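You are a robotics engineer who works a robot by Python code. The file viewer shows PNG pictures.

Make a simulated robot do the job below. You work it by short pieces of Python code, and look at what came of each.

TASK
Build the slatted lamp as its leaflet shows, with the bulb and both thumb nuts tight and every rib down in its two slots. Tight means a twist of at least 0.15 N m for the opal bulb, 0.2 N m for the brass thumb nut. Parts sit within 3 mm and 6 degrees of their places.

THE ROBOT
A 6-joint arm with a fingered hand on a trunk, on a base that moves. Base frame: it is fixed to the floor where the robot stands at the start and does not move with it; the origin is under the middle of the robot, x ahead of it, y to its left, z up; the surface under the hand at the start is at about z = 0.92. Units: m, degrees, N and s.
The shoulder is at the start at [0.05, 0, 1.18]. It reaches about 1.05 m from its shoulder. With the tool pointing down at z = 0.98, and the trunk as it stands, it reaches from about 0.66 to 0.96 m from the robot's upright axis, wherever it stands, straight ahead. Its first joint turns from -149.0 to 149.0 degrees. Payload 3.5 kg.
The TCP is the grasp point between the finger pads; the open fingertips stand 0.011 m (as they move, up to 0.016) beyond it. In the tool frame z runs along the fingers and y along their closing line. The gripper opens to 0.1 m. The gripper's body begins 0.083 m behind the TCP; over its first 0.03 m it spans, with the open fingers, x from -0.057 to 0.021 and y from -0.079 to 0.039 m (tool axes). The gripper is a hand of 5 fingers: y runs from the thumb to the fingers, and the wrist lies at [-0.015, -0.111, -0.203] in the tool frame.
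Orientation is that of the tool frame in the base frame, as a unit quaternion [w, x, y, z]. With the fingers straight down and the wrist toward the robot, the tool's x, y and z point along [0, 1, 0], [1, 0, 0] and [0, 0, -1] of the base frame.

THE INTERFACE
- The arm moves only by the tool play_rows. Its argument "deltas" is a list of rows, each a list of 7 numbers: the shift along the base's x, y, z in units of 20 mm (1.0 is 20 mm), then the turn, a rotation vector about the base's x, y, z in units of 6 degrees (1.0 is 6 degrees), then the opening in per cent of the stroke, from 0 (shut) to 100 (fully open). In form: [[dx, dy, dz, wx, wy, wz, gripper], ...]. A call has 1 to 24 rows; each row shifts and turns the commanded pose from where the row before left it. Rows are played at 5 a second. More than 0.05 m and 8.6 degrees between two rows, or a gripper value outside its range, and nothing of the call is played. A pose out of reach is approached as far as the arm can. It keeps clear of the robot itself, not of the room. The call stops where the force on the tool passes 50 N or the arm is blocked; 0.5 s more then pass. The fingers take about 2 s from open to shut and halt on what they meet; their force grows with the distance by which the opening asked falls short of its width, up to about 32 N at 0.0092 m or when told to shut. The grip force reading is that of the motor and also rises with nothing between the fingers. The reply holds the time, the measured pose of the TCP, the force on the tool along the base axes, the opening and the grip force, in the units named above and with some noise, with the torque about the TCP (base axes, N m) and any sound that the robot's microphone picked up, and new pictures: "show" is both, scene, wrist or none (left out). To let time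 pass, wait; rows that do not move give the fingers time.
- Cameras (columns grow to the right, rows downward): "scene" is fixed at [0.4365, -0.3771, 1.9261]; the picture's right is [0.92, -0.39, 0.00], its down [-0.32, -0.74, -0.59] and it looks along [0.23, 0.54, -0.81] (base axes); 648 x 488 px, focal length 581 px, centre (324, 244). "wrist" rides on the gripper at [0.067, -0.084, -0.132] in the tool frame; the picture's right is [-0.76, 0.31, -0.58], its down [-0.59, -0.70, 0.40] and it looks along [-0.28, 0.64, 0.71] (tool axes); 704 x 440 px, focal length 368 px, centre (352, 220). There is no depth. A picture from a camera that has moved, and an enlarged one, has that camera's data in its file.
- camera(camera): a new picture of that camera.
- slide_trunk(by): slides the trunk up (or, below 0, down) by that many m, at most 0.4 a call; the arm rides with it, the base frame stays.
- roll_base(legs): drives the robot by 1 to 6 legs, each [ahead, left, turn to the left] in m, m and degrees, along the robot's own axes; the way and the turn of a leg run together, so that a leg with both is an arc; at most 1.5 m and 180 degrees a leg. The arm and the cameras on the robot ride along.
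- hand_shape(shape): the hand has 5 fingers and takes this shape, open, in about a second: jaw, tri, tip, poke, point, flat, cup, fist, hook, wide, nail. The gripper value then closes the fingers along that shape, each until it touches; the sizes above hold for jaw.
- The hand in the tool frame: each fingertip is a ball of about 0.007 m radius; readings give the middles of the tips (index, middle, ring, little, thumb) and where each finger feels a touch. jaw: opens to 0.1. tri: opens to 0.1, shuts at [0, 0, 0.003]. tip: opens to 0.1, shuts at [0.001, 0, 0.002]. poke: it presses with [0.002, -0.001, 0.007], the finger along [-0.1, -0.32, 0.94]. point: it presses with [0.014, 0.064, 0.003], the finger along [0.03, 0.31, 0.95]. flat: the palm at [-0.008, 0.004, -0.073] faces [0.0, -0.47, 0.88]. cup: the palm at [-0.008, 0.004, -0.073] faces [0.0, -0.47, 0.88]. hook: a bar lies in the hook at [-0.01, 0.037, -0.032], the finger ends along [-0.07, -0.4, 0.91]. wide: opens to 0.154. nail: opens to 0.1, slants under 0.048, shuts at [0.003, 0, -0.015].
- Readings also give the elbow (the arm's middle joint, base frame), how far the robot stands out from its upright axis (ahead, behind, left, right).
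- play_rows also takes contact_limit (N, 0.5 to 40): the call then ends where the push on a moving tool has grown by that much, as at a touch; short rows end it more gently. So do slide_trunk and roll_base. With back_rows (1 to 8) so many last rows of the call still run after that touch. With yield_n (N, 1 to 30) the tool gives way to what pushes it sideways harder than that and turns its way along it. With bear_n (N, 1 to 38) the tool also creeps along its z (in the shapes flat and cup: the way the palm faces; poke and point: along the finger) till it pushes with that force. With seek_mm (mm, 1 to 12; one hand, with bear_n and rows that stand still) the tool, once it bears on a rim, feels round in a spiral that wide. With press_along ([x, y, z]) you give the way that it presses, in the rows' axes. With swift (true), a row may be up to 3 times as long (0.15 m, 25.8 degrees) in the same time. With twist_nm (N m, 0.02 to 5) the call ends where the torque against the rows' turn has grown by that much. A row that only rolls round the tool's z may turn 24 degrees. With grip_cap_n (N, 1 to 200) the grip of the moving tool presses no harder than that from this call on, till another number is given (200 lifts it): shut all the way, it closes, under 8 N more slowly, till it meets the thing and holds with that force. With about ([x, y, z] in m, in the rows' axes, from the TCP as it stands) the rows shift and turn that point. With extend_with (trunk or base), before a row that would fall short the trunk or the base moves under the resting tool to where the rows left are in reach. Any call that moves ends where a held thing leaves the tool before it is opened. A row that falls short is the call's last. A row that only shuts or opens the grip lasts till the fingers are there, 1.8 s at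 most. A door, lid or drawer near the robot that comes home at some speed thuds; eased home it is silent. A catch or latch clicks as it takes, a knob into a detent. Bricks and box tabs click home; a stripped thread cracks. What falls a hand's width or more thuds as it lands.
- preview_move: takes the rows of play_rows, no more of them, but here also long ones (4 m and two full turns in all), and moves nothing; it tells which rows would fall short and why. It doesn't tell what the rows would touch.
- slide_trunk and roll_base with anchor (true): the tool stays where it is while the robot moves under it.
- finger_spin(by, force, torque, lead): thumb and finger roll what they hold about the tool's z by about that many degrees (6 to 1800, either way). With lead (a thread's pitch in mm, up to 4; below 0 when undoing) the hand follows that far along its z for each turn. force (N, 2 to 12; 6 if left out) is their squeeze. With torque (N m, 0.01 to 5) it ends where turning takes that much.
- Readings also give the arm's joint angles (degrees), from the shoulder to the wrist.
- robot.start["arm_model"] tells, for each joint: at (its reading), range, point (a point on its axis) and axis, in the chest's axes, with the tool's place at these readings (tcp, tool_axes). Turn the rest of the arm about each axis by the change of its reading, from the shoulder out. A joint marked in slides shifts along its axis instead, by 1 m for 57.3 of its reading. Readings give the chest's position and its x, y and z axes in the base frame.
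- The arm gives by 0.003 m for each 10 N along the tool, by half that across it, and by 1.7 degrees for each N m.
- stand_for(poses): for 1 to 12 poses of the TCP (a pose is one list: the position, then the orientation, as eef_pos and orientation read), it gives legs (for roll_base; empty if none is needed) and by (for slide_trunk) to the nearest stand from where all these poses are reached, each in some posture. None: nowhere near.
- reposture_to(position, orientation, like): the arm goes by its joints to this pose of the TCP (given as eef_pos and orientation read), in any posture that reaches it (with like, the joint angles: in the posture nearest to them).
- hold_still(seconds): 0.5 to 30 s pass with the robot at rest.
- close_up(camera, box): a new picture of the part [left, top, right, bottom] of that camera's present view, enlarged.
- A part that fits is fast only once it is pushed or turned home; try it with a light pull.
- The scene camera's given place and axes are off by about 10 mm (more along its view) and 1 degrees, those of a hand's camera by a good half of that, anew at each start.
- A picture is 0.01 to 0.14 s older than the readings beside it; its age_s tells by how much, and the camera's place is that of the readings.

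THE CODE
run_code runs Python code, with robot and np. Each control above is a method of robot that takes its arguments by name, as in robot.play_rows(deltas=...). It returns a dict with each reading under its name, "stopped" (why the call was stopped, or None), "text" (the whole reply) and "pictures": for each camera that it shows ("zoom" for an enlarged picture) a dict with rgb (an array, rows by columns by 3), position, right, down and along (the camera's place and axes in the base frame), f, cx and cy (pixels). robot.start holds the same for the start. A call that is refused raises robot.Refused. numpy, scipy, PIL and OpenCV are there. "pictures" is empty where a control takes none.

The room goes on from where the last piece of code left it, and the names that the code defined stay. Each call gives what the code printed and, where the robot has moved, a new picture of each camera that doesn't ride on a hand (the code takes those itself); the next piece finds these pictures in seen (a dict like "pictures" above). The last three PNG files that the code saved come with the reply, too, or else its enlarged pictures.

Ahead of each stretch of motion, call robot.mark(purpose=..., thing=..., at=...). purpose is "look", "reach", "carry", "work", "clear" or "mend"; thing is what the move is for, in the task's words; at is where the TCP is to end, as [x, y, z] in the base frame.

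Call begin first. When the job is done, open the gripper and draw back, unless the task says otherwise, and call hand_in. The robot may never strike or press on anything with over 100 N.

Request:
begin()

```text
The code runs in /workdir/runs/start0.
time: 0.0
eef_pos: [0.6512, -0.3541, 1.2725]
orientation: [0.0, 0.707, 0.707, 0.0]
contact_force: [-0.7, 0.6, 0.3]
ft_torque: [-0.02, -0.01, -0.04]
width: 0.0999
grip_force: 0.1
shape: jaw
fingertips: [[0.0063, 0.0548, -0.0001], [-0.0117, 0.057, 0.0034], [-0.0273, 0.0568, -0.0002], [-0.0431, 0.0532, -0.0206], [0.0, -0.0582, 0.0028]]
joint angles: [36.9, 115.6, 0.0, 11.6, 21.3, -84.9, -33.0]
elbow: [0.467, -0.3148, 1.4327]
trunk travel left (down, up): [-0.675, 0.035]
robot x, y, heading: [-0.0019, -0.0016, -0.2]
stands out: [0.723, 0.31, 0.31, 0.421]
chest position: [-0.0002, -0.0011, 1.1808]
chest axes: [[1.0, 0.0, 0.0007], [0.0, 1.0, 0.0001], [-0.0007, -0.0001, 1.0]]
at 0 s; pictures: scene
```

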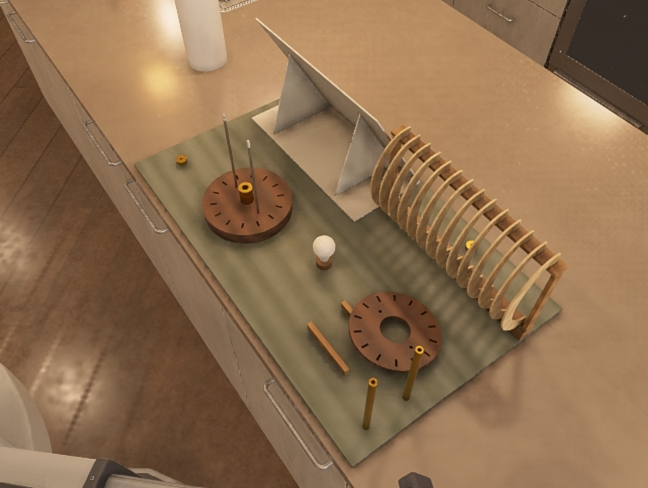

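```python
from PIL import Image
import os, json
print(os.getcwd())
print({k:v for k,v in robot.start.items() if k not in('pictures','text')})
def save(p,name):
    Image.fromarray(np.asarray(p['rgb']).astype(np.uint8)).save(name)
r=robot.camera(camera='wrist')
pw0=r['pictures']['wrist']
print({k:v for k,v in pw0.items() if k!='rgb'})
save(pw0,'w0.png')
r=robot.camera(camera='scene')
ps0=r['pictures']['scene']
print({k:v for k,v in ps0.items() if k!='rgb'})
r=robot.close_up(camera='scene',box=[130,0,400,260])
z=r['pictures']['zoom'];print({k:v for k,v in z.items() if k!='rgb'}, z['rgb'].shape)
save(z,'z1.png')
r=robot.close_up(camera='scene',box=[290,110,580,440])
z=r['pictures']['zoom']
save(z,'z2.png')
```

```text
/workdir/runs/start0
{'stopped': None, 'time': 0.0, 'eef_pos': [0.6512, -0.3541, 1.2725], 'orientation': [0.0, 0.707, 0.707, 0.0], 'contact_force': [-0.7, 0.6, 0.3], 'ft_torque': [-0.02, -0.01, -0.04], 'width': 0.0999, 'grip_force': 0.1, 'shape': 'jaw', 'fingertips': [[0.0063, 0.0548, -0.0001], [-0.0117, 0.057, 0.0034], [-0.0273, 0.0568, -0.0002], [-0.0431, 0.0532, -0.0206], [0.0, -0.0582, 0.0028]], 'joint angles': [36.9, 115.6, 0.0, 11.6, 21.3, -84.9, -33.0], 'elbow': [0.467, -0.3148, 1.4327], 'trunk travel left (down, up)': [-0.675, 0.035], 'robot x, y, heading': [-0.0019, -0.0016, -0.2], 'stands out': [0.723, 0.31, 0.31, 0.421], 'chest position': [-0.0002, -0.0011, 1.1808], 'chest axes': [[1.0, 0.0, 0.0007], [0.0, 1.0, 0.0001], [-0.0007, -0.0001, 1.0]], 'arm_model': {'at': [36.93, 115.6, 0.0, 11.55, 21.28, -84.91, -32.96], 'range': [[-147.0, 147.0], [38.0, 138.0], [0.0, 0.0], [0.0, 19.0], [-164.0, 164.0], [-115.0, 115.0], [-172.0, 172.0]], 'point': [[0.0508, 0.0002, -0.1297], [0.0509, 0.0002, 0.0003], [0.3105, -0.1949, 0.1557], [0.4704, -0.3149, 0.2513], [0.4704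, -0.3149, 0.2513], [0.5425, -0.3691, 0.2945], [0.5816, -0.3691, 0.2426]], 'axis': [[-0.0007, -0.0001, -1.0], [-0.6008, -0.7994, 0.0006], [0.0, 0.0, 0.0], [0.7213, -0.5417, 0.4316], [0.7213, -0.5417, 0.4316], [-0.4347, -0.8392, -0.3268], [0.6011, -0.0002, -0.7991]], 'slides': [False, False, False, True, False, False, False], 'tcp': [0.6536, -0.3542, 0.0915], 'tool_axes': [[0.0, 1.0, -0.0002], [1.0, 0.0, -0.0008], [-0.0008, -0.0002, -1.0]]}}
{'position': array([ 0.567 , -0.2883,  1.4032]), 'right': array([ 0.3061, -0.7575,  0.5766]), 'down': array([-0.7035, -0.5881, -0.3989]), 'along': array([ 0.6414, -0.2836, -0.713 ]), 'f': 368.5, 'cx': 352.0, 'cy': 220.0, 'age_s': 0.116}
{'position': array([ 0.4365, -0.3771,  1.9261]), 'right': array([ 0.919 , -0.3943,  0.    ]), 'down': array([-0.3186, -0.7425, -0.5893]), 'along': array([ 0.2324,  0.5415, -0.8079]), 'f': 581.4, 'cx': 324.0, 'cy': 244.0, 'age_s': 0.117}
{'position': array([ 0.4365, -0.3771,  1.9261]), 'right': array([ 0.919 , -0.3943,  0.    ]), 'down': array([-0.3186, -0.7425, -0.5893]), 'along': array([ 0.2324,  0.5415, -0.8079]), 'f': 1091.2, 'cx': 434.7, 'cy': 458.0, 'age_s': 0.117} (488, 648, 3)
at 0 s; pictures: w0.png, z1.png, z2.png
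```

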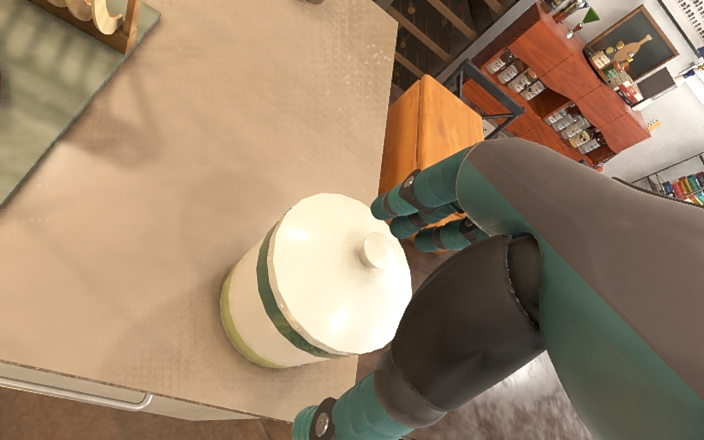

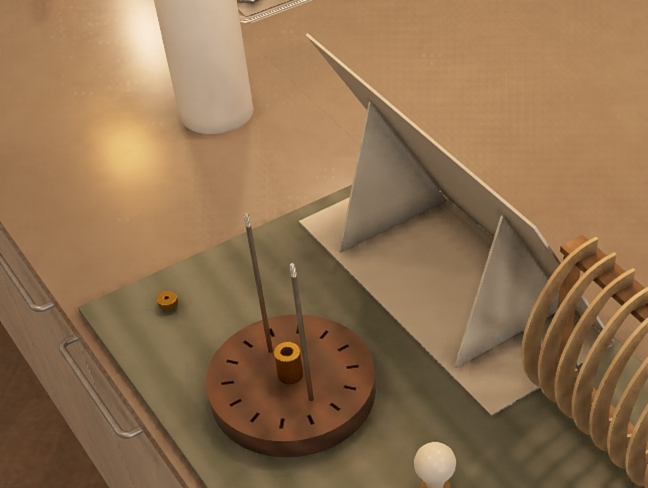

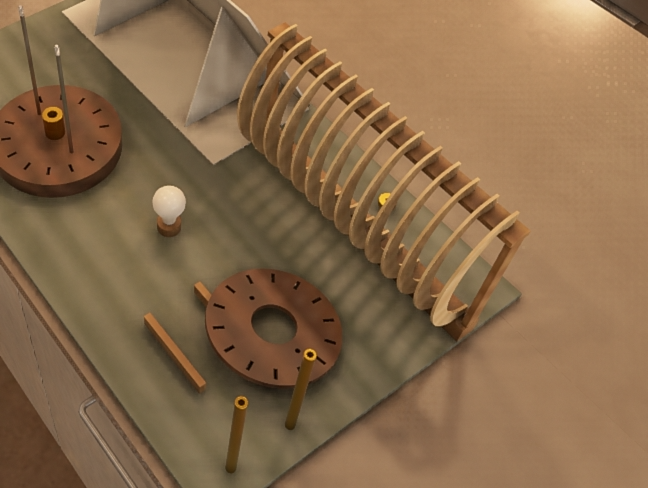

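```python
def zoom(box,name,cam='scene'):
    r=robot.close_up(camera=cam,box=box)
    z=r['pictures']['zoom']
    save(z,name)
    return z
zA=zoom([170,100,330,250],'z1.png')
zB=zoom([360,115,500,260],'z2.png')
zC=zoom([440,200,580,350],'z3.png')
```

```text
at 0 s; pictures: z1.png, z2.png, z3.png
```

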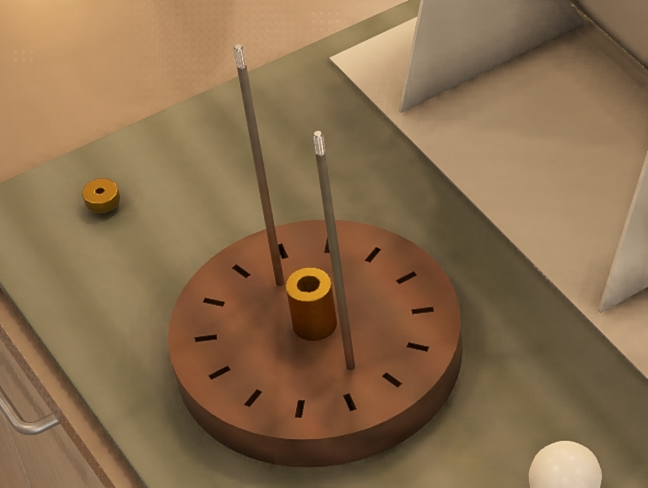

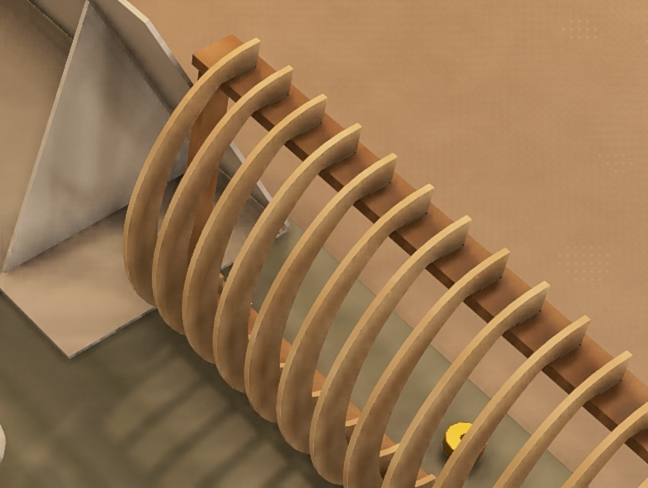

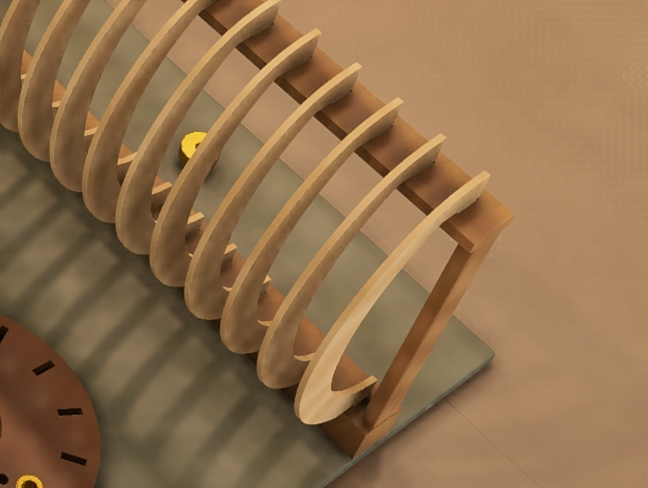

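```python
zD=zoom([295,280,455,440],'z1.png')
zE=zoom([285,220,365,280],'z2.png')
zF=zoom([240,10,440,230],'z3.png')
```

```text
at 0 s; pictures: z1.png, z2.png, z3.png
```

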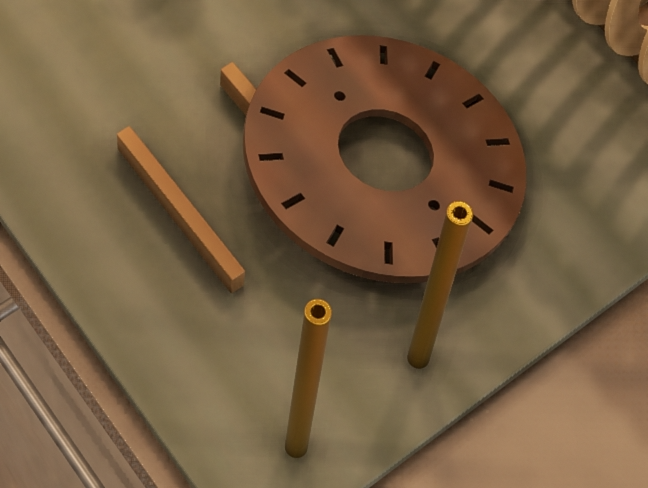

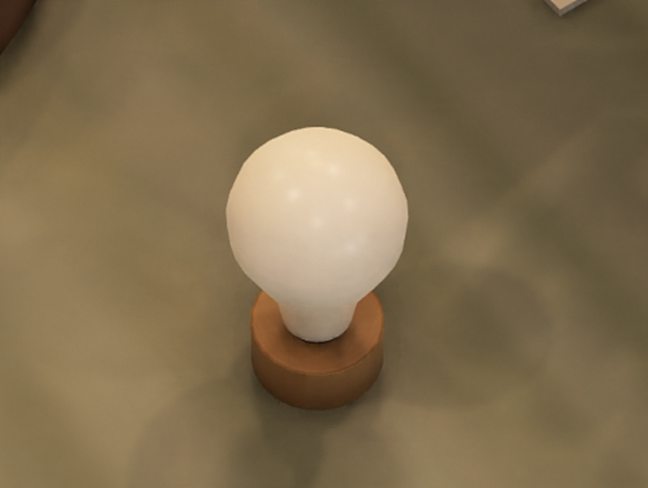

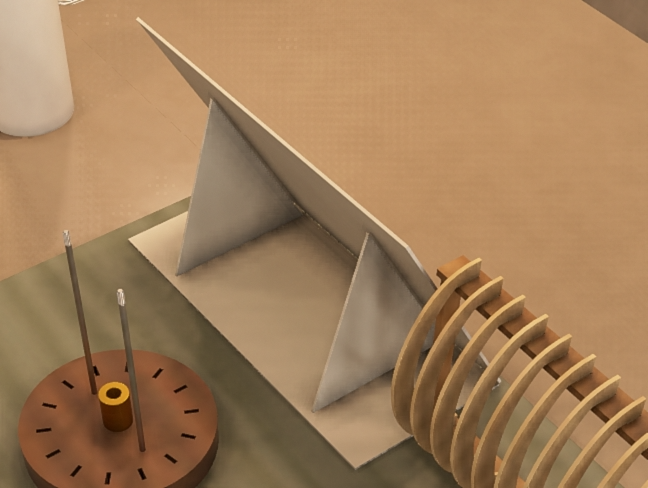

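```python
from scipy.spatial.transform import Rotation as Rot
np.set_printoptions(precision=4,suppress=True,linewidth=160)
def ray(p,u,v):
    d=np.array(p['along'])+ (u-p['cx'])/p['f']*np.array(p['right'])+(v-p['cy'])/p['f']*np.array(p['down'])
    return np.array(p['position']),d/np.linalg.norm(d)
def onz(p,u,v,z):
    o,d=ray(p,u,v); return o+d*(z-o[2])/d[2]
def proj(p,X):
    X=np.asarray(X,float); d=X-np.array(p['position'])
    zc=d@np.array(p['along'])
    return np.stack([p['cx']+p['f']*(d@np.array(p['right']))/zc,p['cy']+p['f']*(d@np.array(p['down']))/zc],-1)
def height(p,u,v,xy):
    o,d=ray(p,u,v); t=((np.array(xy)[:2]-o[:2])@d[:2])/(d[:2]@d[:2]); return o+t*d
Z=0.923
for n,(u,v) in dict(matA=(135,163),matB=(353,466),matC=(562,309)).items(): print(n,onz(ps0,u,v,Z))
print('nut1',onz(zA,101,195,Z+0.008))
print('base top ctr',onz(zA,314,328,Z+0.022))
for uv,top in [((280,285),(239,48)),((350,368),(318,134))]:
    b=onz(zA,*uv,Z+0.022);print('rod',b,height(zA,*top,b))
print('socket top',height(zA,309,284,onz(zA,314,328,Z+0.022)))
b=onz(zE,317,368,Z);print('bulb',b,height(zE,317,213,b))
for uv,top in [((297,449),(318,312)),((419,360),(459,213))]:
    b=onz(zD,*uv,Z);print('sleeve',b,height(zD,*top,b))
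print('ring',onz(zD,386,150,Z+0.018))
print('sticks',onz(zD,125,133,Z+.01),onz(zD,238,275,Z+.01),onz(zD,228,68,Z+.01))
print('nut2',onz(zC,197,146,Z+.01))
print('rack corner',onz(zC,354,458,Z))
b=onz(zC,385,420,Z+0.012);print(b,height(zC,485,225,b))
print('leaflet base',onz(zF,129,240,Z),onz(zF,356,467,Z),onz(zF,178,274,Z),onz(zF,314,410,Z),onz(zF,303,212,Z),onz(zF,500,384,Z))
print('tall white',onz(ps0,207,58,0.92))
print('jar',onz(pw0,375,250,1.1),onz(pw0,280,310,0.92))
```

```text
matA [0.4062 0.6914 0.923 ]
matB [ 0.5886 -0.1457  0.923 ]
matC [ 1.0943 -0.0361  0.923 ]
nut1 [0.5097 0.6494 0.931 ]
base top ctr [0.6089 0.4561 0.945 ]
rod [0.5998 0.5023 0.945 ] [0.6011 0.502  1.1577]
rod [0.6197 0.4134 0.945 ] [0.6208 0.4131 1.1583]
socket top [0.6103 0.4558 0.9894]
bulb [0.7037 0.2447 0.923 ] [0.7037 0.2447 0.9909]
sleeve [ 0.637  -0.0955  0.923 ] [ 0.6359 -0.0947  1.1187]
sleeve [ 0.7256 -0.0763  0.923 ] [ 0.724  -0.0748  1.1165]
ring [0.7653 0.0463 0.941 ]
sticks [0.6223 0.1253 0.933 ] [0.648  0.0102 0.933 ] [0.7014 0.1427 0.933 ]
nut2 [1.0065 0.164  0.933 ]
rack corner [ 0.9767 -0.061   0.923 ]
[ 1.0011 -0.0513  0.935 ] [ 0.9975 -0.0451  1.1348]
leaflet base [0.7132 0.7301 0.923 ] [0.8118 0.3276 0.923 ] [0.7453 0.6556 0.923 ] [0.8037 0.4123 0.923 ] [0.9152 0.6956 0.923 ] [0.9964 0.3685 0.923 ]
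tall white [0.6792 1.0173 0.92  ]
jar [ 0.8248 -0.4502  1.1   ] [ 0.7815 -0.4345  0.92  ]
at 0 s; pictures: none, as the robot has not moved
```

```python
import time
def onplane(p,u,v,P0,n):
    o,d=ray(p,u,v); n=np.array(n,float); return o+d*((np.array(P0)-o)@n)/(d@n)
a=onz(zF,178,274,Z); b=onz(zF,303,212,Z)
e=(b-a)/np.linalg.norm(b-a); n=np.cross([0,0,1],e)
ap=onplane(zF,211,99,a,n); print('apex',ap,e)
up=(ap-b)/np.linalg.norm(ap-b); nl=np.cross(n,up); print('up',up,'normal',nl)
for uv in [(138,19),(408,247),(500,384)]: print(onplane(zF,*uv,b,nl))
print('edge',onz(ps0,17,0,.92),onz(ps0,128,168,.92),onz(ps0,343,487,.92))
print('far edge',onz(ps0,440,0,.92),onz(ps0,647,133,.92))
print('wrist edges',onz(pw0,0,360,.92),onz(pw0,290,420,.92),onz(pw0,378,190,.92),onz(pw0,395,20,.92), onz(pw0,160,12,.923))
am=robot.start['arm_model']
print(robot.start.keys())
r=robot.preview_move(deltas=[[0,5,0,0,0,0,100]]); print(r)
```

```text
apex [0.8005 0.6686 1.1281] [0.9734 0.2293 0.    ]
up [-0.485  -0.1142  0.867 ] normal [0.8439 0.1988 0.4983]
[0.7432 0.7025 1.2116]
[0.8272 0.2948 1.232 ]
[0.9803 0.347  0.9519]
edge [0.2226 1.5277 0.92  ] [0.3873 0.6849 0.92  ] [ 0.5599 -0.1688  0.92  ]
far edge [1.4226 1.0128 0.92  ] [1.5994 0.2945 0.92  ]
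wrist edges [ 0.5949 -0.2144  0.92  ] [ 0.6649 -0.5121  0.92  ] [ 1.1109 -0.5067  0.92  ] [ 1.7591 -0.3477  0.92  ] [ 1.1025 -0.0184  0.923 ]
dict_keys(['stopped', 'text', 'time', 'eef_pos', 'orientation', 'contact_force', 'ft_torque', 'width', 'grip_force', 'shape', 'fingertips', 'joint angles', 'elbow', 'trunk travel left (down, up)', 'robot x, y, heading', 'stands out', 'chest position', 'chest axes', 'pictures', 'arm_model'])
{'stopped': None, 'text': 'every row is in reach\nfingertips at the last pose, as now bent (base frame): [[0.708, -0.248, 1.272], [0.71, -0.265, 1.268], [0.71, -0.282, 1.272], [0.706, -0.297, 1.293], [0.595, -0.254, 1.269]]', 'every row is in reach': '', 'fingertips at the last pose, as now bent (base frame)': [[0.708, -0.248, 1.272], [0.71, -0.265, 1.268], [0.71, -0.282, 1.272], [0.706, -0.297, 1.293], [0.595, -0.254, 1.269]], 'pictures': {}}
at 0 s; pictures: scene
```

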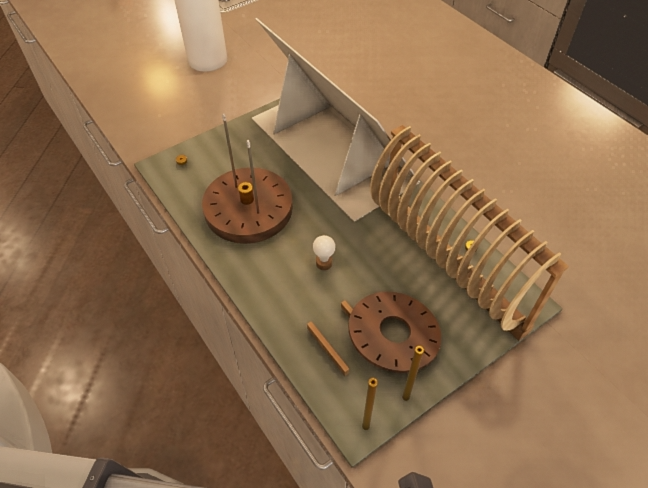

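```python
from scipy.optimize import least_squares, minimize
import cv2, pickle
TH=np.radians(12.2)
U=np.array([np.cos(TH),np.sin(TH),0]);V=np.array([-np.sin(TH),np.cos(TH),0]);W=np.array([0,0,1.])
TB=np.stack([U,V,W],1)
def tb(u,v,z): return TB@np.array([u,v,z])
def bt(p): return np.asarray(p)@TB
def q2R(q): return Rot.from_quat([q[1],q[2],q[3],q[0]]).as_matrix()
def R2q(R):
    q=Rot.from_matrix(R).as_quat(); return [float(q[3]),float(q[0]),float(q[1]),float(q[2])]
def rv(v): return Rot.from_rotvec(np.radians(np.asarray(v,float))).as_matrix()
R0=np.array([[0,1,0],[1,0,0],[0,0,-1.]])
def Rdown(yaw): return rv([0,0,yaw])@R0   # tool y points along heading yaw (base frame)
A_pt=np.array(am['point']);A_ax=np.array(am['axis']);A_at=np.array(am['at'])
Rt0=np.array(am['tool_axes']).T; Rt0=Rot.from_matrix(Rt0).as_matrix()
WR=Rt0.T@(A_pt[5]-np.array(am['tcp'])); AX7=Rt0.T@A_ax[6]; print(WR,AX7)
def fk(q):
    R=np.eye(3);t=np.zeros(3)
    for i in range(7):
        d=q[i]-A_at[i]
        if i==2: continue
        if i==3: Ri=np.eye(3);ti=A_ax[i]*d/57.3
        else:
            Ri=rv(A_ax[i]/np.linalg.norm(A_ax[i])*d);ti=A_pt[i]-Ri@A_pt[i]
        t=R@ti+t;R=R@Ri
    return R@np.array(am['tcp'])+t,R@Rt0
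L0=np.linalg.norm(A_pt[5]-A_pt[1])-A_at[3]/57.3
print('Lmin',L0,'Lmax',L0+19/57.3)
def ik(p,R,stand):
    # stand: x,y,heading,chest z ; returns both wrist branches
    Rb=rv([0,0,stand[2]]);c=np.array([stand[0],stand[1],stand[3]])
    pc=Rb.T@(np.asarray(p)-c);Rc=Rb.T@R
    w=pc+Rc@WR-A_pt[1];L=np.linalg.norm(w)
    q1=-np.degrees(np.arctan2(w[1],w[0]));q2=90+np.degrees(np.arcsin(w[2]/L));q4=(L-L0)*57.3
    R12=rv(A_ax[0]*(q1-A_at[0]))@rv(A_ax[1]*(q2-A_at[1]))
    M=R12.T@Rc@Rt0.T
    a=A_ax[4]/np.linalg.norm(A_ax[4]);b=A_ax[5]/np.linalg.norm(A_ax[5])
    M=rv(a*A_at[4])@M@rv(A_ax[6]*A_at[6])@rv(b*A_at[5])
    b0=rv(a*-A_at[4])@b
    F=np.stack([a,b,np.cross(a,b)],1)
    e=Rot.from_matrix(F.T@M@F).as_euler('XYX',degrees=True)
    wrap=lambda x:(x+180)%360-180
    s1=[q1,q2,0,q4,wrap(e[0]+180),-e[1],wrap(e[2]+180)];s2=[q1,q2,0,q4,e[0],e[1],e[2]]
    return np.array(s1),np.array(s2)
print(ik(robot.start['eef_pos'],q2R(robot.start['orientation']),[-0.0019,-0.0016,0,1.1808]))
qq=np.array([10,100,0,8,-50,-70,40.]);p_,R_=fk(qq);print(ik(p_+[0,0,1.18],R_,[0,0,0,1.18]))
Rs=q2R(robot.start['orientation'])
CP=Rs.T@(pw0['position']-np.array(robot.start['eef_pos']));CR=Rs.T@np.stack([pw0['right'],pw0['down'],pw0['along']],1)
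print(CP,CR)
def wcam(p,R):
    M=R@CR;return dict(position=p+R@CP,right=M[:,0],down=M[:,1],along=M[:,2],f=368.5,cx=352.,cy=220.)
print(proj(wcam(np.zeros(3),np.eye(3)),np.array(robot.start['fingertips']+[[0,0,0]])))
```

```text
[-0.0149 -0.1113 -0.2029] [-0.      0.6017  0.7986]
Lmin 0.48004995432932634 Lmax 0.8116380869645794
(array([ 36.8278, 115.634 ,   0.    ,  11.4738,  21.2573, -84.8746, -32.8553]), array([  36.8278,  115.634 ,    0.    ,   11.4738, -158.7427,   84.8746,  147.1447]))
(array([  9.9884,  99.9574,   0.    ,   7.9996, -50.0138, -69.9797,  40.0436]), array([   9.9884,   99.9574,    0.    ,    7.9996,  129.9862,   69.9797, -139.9564]))
[ 0.0658 -0.0842 -0.1307] [[-0.7575 -0.5881 -0.2836]
 [ 0.3061 -0.7035  0.6414]
 [-0.5766  0.3989  0.713 ]]
[[374.788  200.2041]
 [395.5589 219.5327]
 [419.4842 233.3698]
 [465.9309 241.0862]
 [297.8668 427.959 ]
 [352.5677 290.2058]]
at 0 s; pictures: none, as the robot has not moved
```

```python
handpoly=np.array([(366,207),(415,166),(470,141),(520,133),(704,190),(704,440),(288,440),(291,410),(371,366),(396,308),(436,263),(391,240)],np.float32)
def freeness(uv):
    out=[]
    for u,v in np.atleast_2d(uv):
        out.append(min(u,704-u,v,440-v,-cv2.pointPolygonTest(handpoly,(float(u),float(v)),True)))
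    return np.array(out)
LT1=np.array([0.7432,0.7025,1.2116]);LT2=np.array([0.8272,0.2948,1.232]);LB2=np.array([0.99,0.35,0.935]);LB1=np.array([0.905,0.745,0.935])
Lpts=np.array([(1-a)*((1-b)*LT1+b*LT2)+a*((1-b)*LB1+b*LB2) for a in (0,.5,1) for b in np.linspace(0,1,5)])
Ldense=np.array([(1-a)*((1-b)*LT1+b*LT2)+a*((1-b)*LB1+b*LB2) for a in np.linspace(0,1,12) for b in np.linspace(0,1,16)])
nL=np.array([0.8439,0.1988,0.4983])
handpts=np.array([[0.006,0.056,0],[-0.043,0.054,-0.021],[0,-0.058,0.003],[0,0,-0.083],[0.066,-0.084,-0.13],[-0.057,0.03,-0.09],WR])
def world(q,stand):
    p,R=fk(q);Rb=rv([0,0,stand[2]]);return Rb@p+[stand[0],stand[1],stand[3]],Rb@R
def score(x,stand,verbose=False):
    q=np.array([x[0],x[1],0,x[2],x[3],x[4],x[5]]);p,R=world(q,stand);c=wcam(p,R)
    d=c['position']-Lpts;dist=np.linalg.norm(d,axis=1);cs=d@nL/dist
    if ((Lpts-c['position'])@c['along']).min()<0.03: return 1e3
    fr=freeness(proj(c,Lpts))
    hp=p+handpts@R.T
    clr=np.linalg.norm(hp[:,None]-Ldense[None],axis=2).min()
    s=-(cs/dist).min()-0.5*cs.min()+0.02*np.maximum(0,12-fr).sum()+50*max(0,0.07-clr)+50*max(0,1.27-hp[:,2].min())
    if verbose: print(q,'p',p,bt(p),'cam',bt(c['position']),'ang',np.degrees(np.arccos(cs)).round(),'free',fr.min(),'clr',clr,'\n',R)
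    return s
from scipy.optimize import differential_evolution
for uvs in [(0.14,-0.05),(0.14,0.1)]:
    s_=tb(*uvs,0);stand=[s_[0],s_[1],12,1.18]
    res=differential_evolution(score,[(-50,0),(100,125),(12,18.5),(-90,90),(-112,-20),(-150,150)],args=(stand,),seed=1,maxiter=60,popsize=12,polish=False)
    print(uvs,res.fun);score(res.x,stand,True)
```

```text
(0.14, -0.05) -0.5554374022274675
[ -20.537   120.8839    0.       18.4127   14.1034 -106.5972  116.8734] p [0.8007 0.4688 1.3869] [0.8817 0.289  1.3869] cam [0.9259 0.2294 1.5386] ang [63. 58. 53. 50. 52. 69. 67. 65. 64. 64. 73. 72. 71. 71. 71.] free 13.500614033543528 clr 0.11901577445176177 
 [[ 0.9756  0.2083 -0.07  ]
 [ 0.1759 -0.5498  0.8166]
 [ 0.1316 -0.8089 -0.573 ]]
(0.14, 0.1) -0.6873099468454287
[ -12.8847  119.7228    0.       18.45      9.1791 -111.9165  113.5103] p [0.8217 0.5085 1.3601] [0.9106 0.3233 1.3601] cam [0.9599 0.2772 1.5148] ang [57. 50. 44. 44. 49. 65. 62. 60. 60. 61. 71. 69. 68. 68. 69.] free 13.038752968977677 clr 0.10454536197022742 
 [[ 0.9936  0.1121 -0.0155]
 [ 0.0869 -0.6678  0.7393]
 [ 0.0725 -0.7359 -0.6732]]
at 0 s; pictures: none, as the robot has not moved
```

```python
LOG=[];PICS={}
def show(r,keys=('stopped','time','eef_pos','orientation','contact_force','ft_torque','width','grip_force','joint angles','robot x, y, heading','chest position')):
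    print({k:r.get(k) for k in keys})
def upd(r):
    global S
    S=r;LOG.append({k:v for k,v in r.items() if k!='pictures'});return r
def pose(r=None):
    r=r or S;return np.array(r['eef_pos']),q2R(r['orientation'])
def stand_now():
    c=S['chest position'];a=S['chest axes'][0];return [c[0],c[1],np.degrees(np.arctan2(a[1],a[0])),c[2]]
def snap(name,cam='wrist',box=None,file=None):
    r=robot.camera(camera=cam) if box is None else robot.close_up(camera=cam,box=[int(round(b)) for b in box])
    p=dict(r['pictures']['zoom' if box is not None else cam]);p['cam']=cam
    if 'eef_pos' in r: p['eef']=np.array(r['eef_pos']);p['quat']=r['orientation']
    PICS[name]=p
    if file: save(p,file)
    return p
PICS.update(w0=dict(pw0,cam='wrist'),s0=dict(ps0,cam='scene'),zA=dict(zA,cam='scene'),zB=dict(zB,cam='scene'),zC=dict(zC,cam='scene'),zD=dict(zD,cam='scene'),zE=dict(zE,cam='scene'),zF=dict(zF,cam='scene'))
robot.mark(purpose='look',thing='leaflet',at=[0.85,-0.13,1.27])
r=upd(robot.roll_base(legs=[[0.145,0.066,12.2]]));print(r['text'])
p=snap('w1',file='w1.png');print({k:v for k,v in p.items() if k!='rgb'})
```

```text
time: 1.5
eef_pos: [0.8486, -0.1264, 1.2727]
orientation: [0.0, 0.627, 0.779, 0.001]
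contact_force: [0.3, 0.1, 1.7]
ft_torque: [0.04, -0.05, -0.03]
width: 0.0999
grip_force: 0.1
shape: jaw
fingertips: [[0.0063, 0.0548, -0.0001], [-0.0117, 0.057, 0.0034], [-0.0273, 0.0568, -0.0002], [-0.0431, 0.0532, -0.0206], [0.0, -0.0582, 0.0028]]
joint angles: [36.9, 115.6, 0.0, 11.5, 21.3, -84.9, -33.0]
elbow: [0.6627, -0.1262, 1.43]
trunk travel left (down, up): [-0.675, 0.035]
robot x, y, heading: [0.1372, 0.0788, 12.4]
stands out: [0.721, 0.337, 0.313, 0.421]
chest position: [0.1345, 0.0792, 1.1799]
chest axes: [[0.9767, 0.2145, 0.0016], [-0.2145, 0.9767, 0.0005], [-0.0014, -0.0008, 1.0]]
{'position': array([ 0.7526, -0.0798,  1.405 ]), 'right': array([ 0.4604, -0.6733,  0.5785]), 'down': array([-0.5599, -0.726 , -0.3993]), 'along': array([ 0.6888, -0.1401, -0.7113]), 'f': 368.5, 'cx': 352.0, 'cy': 220.0, 'age_s': 0.134, 'cam': 'wrist'}
at 2 s; pictures: scene, w1.png
```

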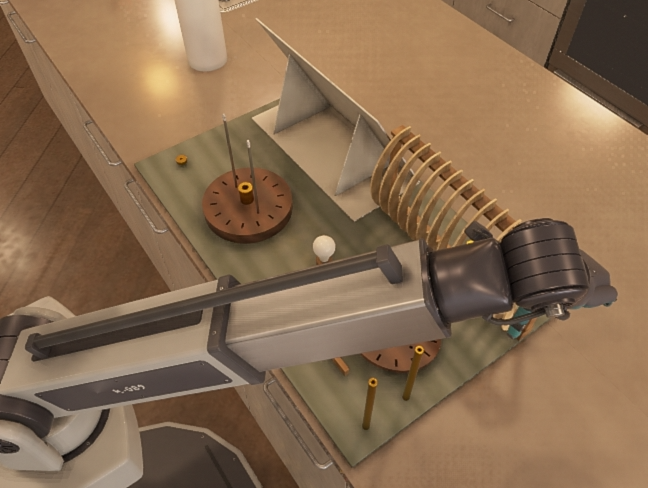

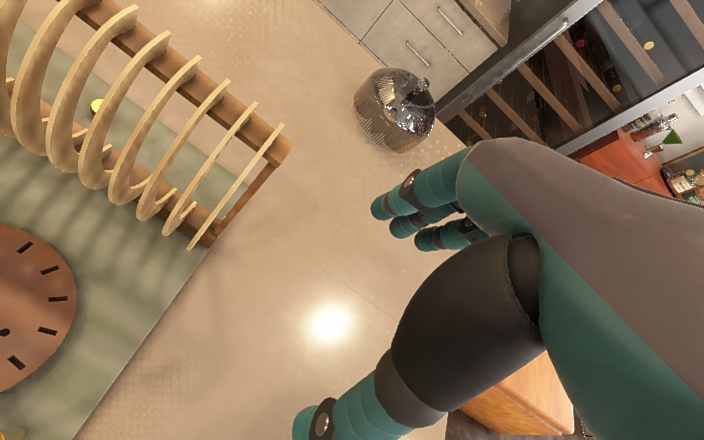

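```python
def wsnap(name,box=None,file=None):
    p=snap(name,'wrist',box,file);p['eef'],p['R']=pose();p['S']=LOG[-1];return p
def wtiles(name,nx=3,ny=3):
    # whole wrist picture, enlarged in tiles, kept for later measuring
    T=[]
    for j in range(ny):
        for i in range(nx):
            T.append(wsnap(f'{name}_t{j}{i}',[704*i/nx,440*j/ny,704*(i+1)/nx,440*(j+1)/ny]))
    return T
PICS['w1']['eef'],PICS['w1']['R']=pose()
p=wsnap('w1a',[130,70,330,270],'z1.png');print({k:v for k,v in p.items() if k not in('rgb','S')},p['rgb'].shape)
p=wsnap('w1b',[0,0,240,200],'z2.png')
p=wsnap('w1c',[0,210,200,440],'z3.png')
stand=stand_now();print(stand)
res=differential_evolution(score,[(-50,0),(100,125),(12,18.5),(-90,90),(-112,-20),(-150,150)],args=(stand,),seed=1,maxiter=80,popsize=12,polish=False)
score(res.x,stand,True);xL=res.x
```

```text
{'position': array([ 0.7526, -0.0798,  1.405 ]), 'right': array([ 0.4604, -0.6733,  0.5785]), 'down': array([-0.5599, -0.726 , -0.3993]), 'along': array([ 0.6888, -0.1401, -0.7113]), 'f': 810.7, 'cx': 620.4, 'cy': 330.0, 'age_s': 0.134, 'cam': 'wrist', 'eef': array([ 0.8486, -0.1264,  1.2727]), 'R': array([[-0.2137,  0.9769,  0.0013],
       [ 0.9769,  0.2137,  0.0016],
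       [ 0.0013,  0.0016, -1.    ]])} (440, 704, 3)
[0.1345, 0.0792, np.float64(12.386489891917583), 1.1799]
[ -17.3199  118.5316    0.       18.4831    8.6331 -111.2324  113.2118] p [0.8139 0.5163 1.3448] [0.9046 0.3327 1.3448] cam [0.9584 0.2924 1.4996] ang [56. 49. 43. 44. 51. 65. 62. 60. 60. 62. 71. 69. 69. 69. 69.] free 11.291774125255369 clr 0.0907224249636041 
 [[ 0.9832  0.1648 -0.0789]
 [ 0.1698 -0.6643  0.728 ]
 [ 0.0675 -0.7291 -0.6811]]
at 2 s; pictures: z1.png, z2.png, z3.png
```

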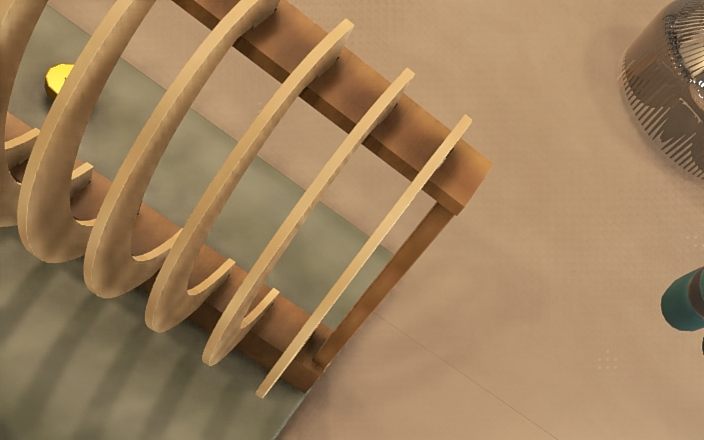

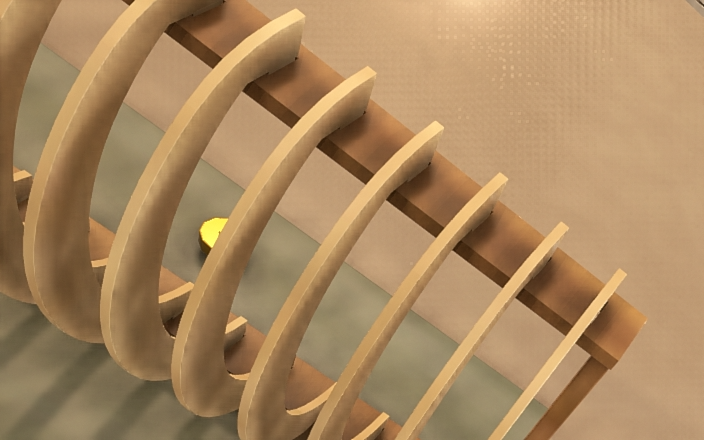

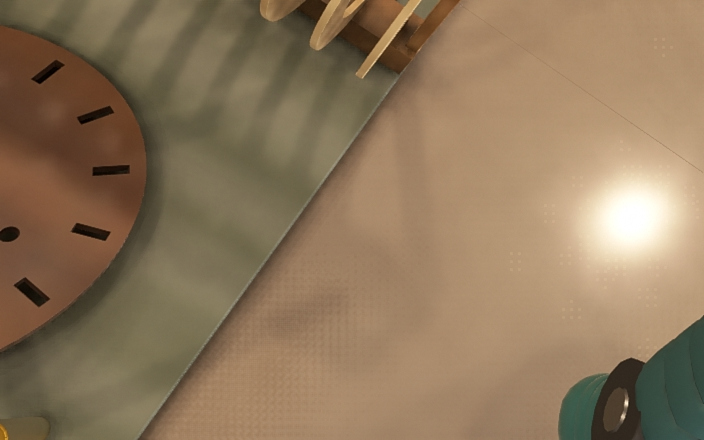

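```python
def rows_from(poses,grips,start=None):
    p,R=start or pose();rows=[]
    for (pn,Rn),g in zip(poses,grips):
        d=(np.asarray(pn)-p)/0.02;w=np.degrees(Rot.from_matrix(Rn@R.T).as_rotvec())/6
        rows.append([float(x) for x in d]+[float(x) for x in w]+[float(g)]);p,R=np.asarray(pn),Rn
    return rows
def rowmax(rows):
    a=np.array(rows);return np.linalg.norm(a[:,:3],axis=1).max()*0.02,np.linalg.norm(a[:,3:6],axis=1).max()*6
q0=np.array(S['joint angles']);qL=np.array([xL[0],xL[1],0,xL[2]-0.2,xL[3],xL[4]+0.5,xL[5]])
key=dict(ring=[0.765,0.046,0.94],sl1=[0.637,-0.095,1.11],sl2=[0.725,-0.076,1.11],bulb=[0.704,0.245,0.99],nut2=[1.0065,0.164,0.93],rackR=[1.0,-0.045,1.135],rackL=[0.91,0.34,1.135],lamp=[0.61,0.456,0.95],nut1=[0.51,0.65,0.93])
for s in np.linspace(0,1,11):
    p,R=world(q0+(qL-q0)*s,stand);c=wcam(p,R);hp=p+handpts@R.T
    print(round(s,1),bt(p),'cam',bt(c['position']),'minz',hp[:,2].min().round(3),'clr',np.linalg.norm(hp[:,None]-Ldense[None],axis=2).min().round(3),[k for k,x in key.items() if freeness(proj(c,x))[0]>5])
```

```text
0.0 [ 0.8026 -0.3023  1.2711] cam [ 0.7181 -0.2368  1.4018] minz 1.268 clr 0.411 ['nut2', 'rackR']
0.1 [ 0.8346 -0.2404  1.2772] cam [ 0.764  -0.1867  1.4209] minz 1.275 clr 0.357 ['ring', 'nut2', 'rackR']
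0.2 [ 0.862  -0.1768  1.2845] cam [ 0.8069 -0.1355  1.4387] minz 1.278 clr 0.291 ['nut2', 'rackR']
0.3 [ 0.8849 -0.112   1.2926] cam [ 0.8463 -0.0833  1.4544] minz 1.281 clr 0.223 ['nut2', 'rackL']
0.4 [ 0.903  -0.0465  1.301 ] cam [ 0.8815 -0.0301  1.4676] minz 1.283 clr 0.163 ['nut2', 'rackL']
0.5 [0.9164 0.0191 1.3093] cam [0.9115 0.0237 1.478 ] minz 1.284 clr 0.121 ['rackL']
0.6 [0.9247 0.0845 1.3173] cam [0.9355 0.078  1.4856] minz 1.287 clr 0.117 ['rackR', 'rackL']
0.7 [0.9277 0.1489 1.3247] cam [0.9526 0.1324 1.4908] minz 1.291 clr 0.082 ['nut2', 'rackL']
0.8 [0.9254 0.2121 1.3315] cam [0.9621 0.1864 1.4943] minz 1.294 clr 0.076 ['nut2', 'rackL']
0.9 [0.9173 0.2734 1.3377] cam [0.9634 0.2396 1.4966] minz 1.298 clr 0.081 ['ring', 'rackL']
1.0 [0.9035 0.3324 1.3436] cam [0.956  0.2915 1.4988] minz 1.303 clr 0.089 ['bulb', 'rackL']
at 2 s; pictures: none, as the robot has not moved
```

```python
def jseg(qa,qb,s0,s1,n):
    P=[world(qa+(qb-qa)*s,stand) for s in np.linspace(s0,s1,n+1)]
    return P
def play(rows,**kw):
    r=upd(robot.play_rows(deltas=rows,**kw));return r
def wfull(name,file=None,tiles=True):
    p=wsnap(name,None,file)
    if tiles: wtiles(name)
    return p
pL,RL=world(qL,stand)
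robot.mark(purpose='look',thing='leaflet',at=pL.tolist())
P=jseg(q0,qL,0,0.27,6);rows=rows_from(P[1:],[100]*6);print(rowmax(rows))
r=play(rows);show(r);print(P[-1][0]);wfull('w2','z1.png')
if r['stopped'] is None:
    P=jseg(q0,qL,0.27,0.72,9);rows=rows_from(P[1:],[100]*9);print(rowmax(rows))
    r=play(rows);show(r);print(P[-1][0]);wfull('w3','z2.png')
if r['stopped'] is None:
    P=jseg(q0,qL,0.72,1,6);rows=rows_from(P[1:],[100]*6);print(rowmax(rows))
    r=play(rows);show(r);print(P[-1][0]);wfull('w4','z3.png')
```

```text
(np.float64(0.03185640044523766), np.float64(4.893892486159998))
{'stopped': None, 'time': 3.8, 'eef_pos': [0.8872, 0.0575, 1.2904], 'orientation': [-0.19, 0.727, 0.658, 0.046], 'contact_force': [0.5, -0.4, 0.2], 'ft_torque': [-0.03, 0.0, 0.04], 'width': 0.0999, 'grip_force': 0.1, 'joint angles': [22.1, 116.3, 0.0, 13.4, 17.7, -91.9, 6.5], 'robot x, y, heading': [0.137, 0.0787, 12.3], 'chest position': [0.1377, 0.0794, 1.1797]}
[0.8865 0.0571 1.2901]
(np.float64(0.03425631886444936), np.float64(5.413848452589688))
{'stopped': None, 'time': 6.1, 'eef_pos': [0.8744, 0.3541, 1.3264], 'orientation': [-0.389, 0.859, 0.331, 0.023], 'contact_force': [-0.3, -0.6, 0.9], 'ft_torque': [0.04, -0.02, 0.0], 'width': 0.0999, 'grip_force': 0.1, 'joint angles': [-2.1, 117.7, 0.0, 16.4, 12.3, -103.3, 72.5], 'robot x, y, heading': [0.137, 0.0787, 12.3], 'chest position': [0.137, 0.0805, 1.1802]}
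[0.8726 0.3541 1.3261]
(np.float64(0.030175279021911066), np.float64(4.770367740438096))
{'stopped': None, 'time': 8.5, 'eef_pos': [0.8139, 0.5159, 1.3416], 'orientation': [-0.403, 0.91, 0.095, 0.002], 'contact_force': [0.2, -0.1, -0.3], 'ft_torque': [-0.01, 0.01, -0.01], 'width': 0.0999, 'grip_force': 0.1, 'joint angles': [-17.2, 118.5, 0.0, 18.1, 8.8, -110.5, 112.9], 'robot x, y, heading': [0.137, 0.0787, 12.3], 'chest position': [0.1369, 0.0809, 1.1802]}
[0.8129 0.5158 1.3436]
at 9 s; pictures: scene, z1.png, z2.png, z3.png
```

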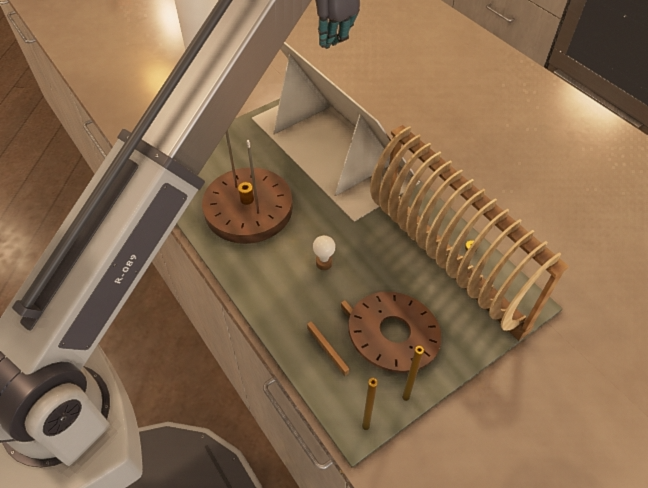

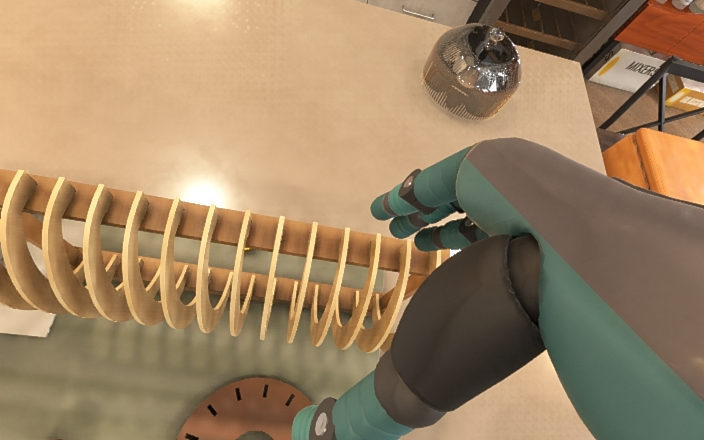

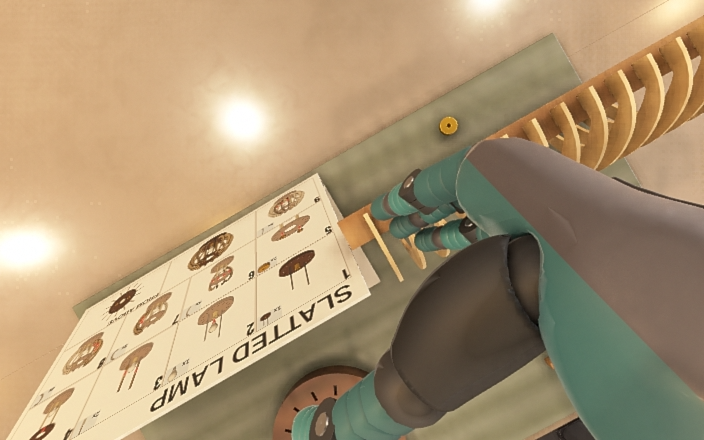

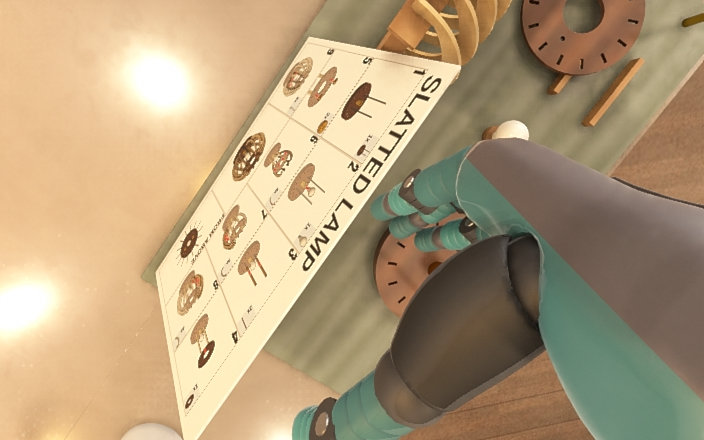

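```python
def mosaic(name,x0,y0,x1,y1,k=6,cam='wrist'):
    Wd,Hd=(704,440) if cam=='wrist' else (648,488)
    tw,th=int(Wd/k),int(Hd/k)
    base=PICS[name] if name in PICS else (wsnap(name) if cam=='wrist' else snap(name,'scene'))
    out=np.zeros((int((y1-y0)*k),int((x1-x0)*k),3),np.uint8)
    big=dict(base);big['f']=base['f']*k;big['cx']=(base['cx']-x0)*k;big['cy']=(base['cy']-y0)*k
    for ty in range(y0,y1,th-4):
        for tx in range(x0,x1,tw-4):
            a=min(tx,Wd-tw);b=min(ty,Hd-th)
            z=robot.close_up(camera=cam,box=[a,b,a+tw,b+th])['pictures']['zoom']
            s=big['f']/z['f']
            M=np.array([[s,0,big['cx']-s*z['cx']+0.5*s-0.5],[0,s,big['cy']-s*z['cy']+0.5*s-0.5]])
            im=cv2.warpAffine(np.asarray(z['rgb']),M,out.shape[1::-1],flags=cv2.INTER_LINEAR,borderMode=cv2.BORDER_REPLICATE)
            m=cv2.warpAffine(np.ones(z['rgb'].shape[:2],np.uint8),M,out.shape[1::-1],flags=cv2.INTER_NEAREST)>0
            out[m]=im[m]
    big['rgb']=out;return big
t=time.time()
LM=mosaic('w4',140,30,470,440);print(time.time()-t,LM['rgb'].shape)
src=(np.array([(460,66),(187,447),(155,268),(309,37)],np.float32)-[140,30])*6
dst=np.array([(0,0),(2100,0),(2100,1600),(0,1600)],np.float32)
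Hm=cv2.getPerspectiveTransform(src.astype(np.float32),dst)
page=cv2.warpPerspective(LM['rgb'],Hm,(2100,1600),flags=cv2.INTER_CUBIC)
Image.fromarray(page).resize((1400,1066),Image.LANCZOS).save('page.png')
Image.fromarray(page[150:1150,:1100]).save('z1.png');Image.fromarray(page[150:1150,1000:]).save('z2.png')
```

```text
18.985981225967407 (2460, 1980, 3)
at 9 s; pictures: page.png, z1.png, z2.png
```

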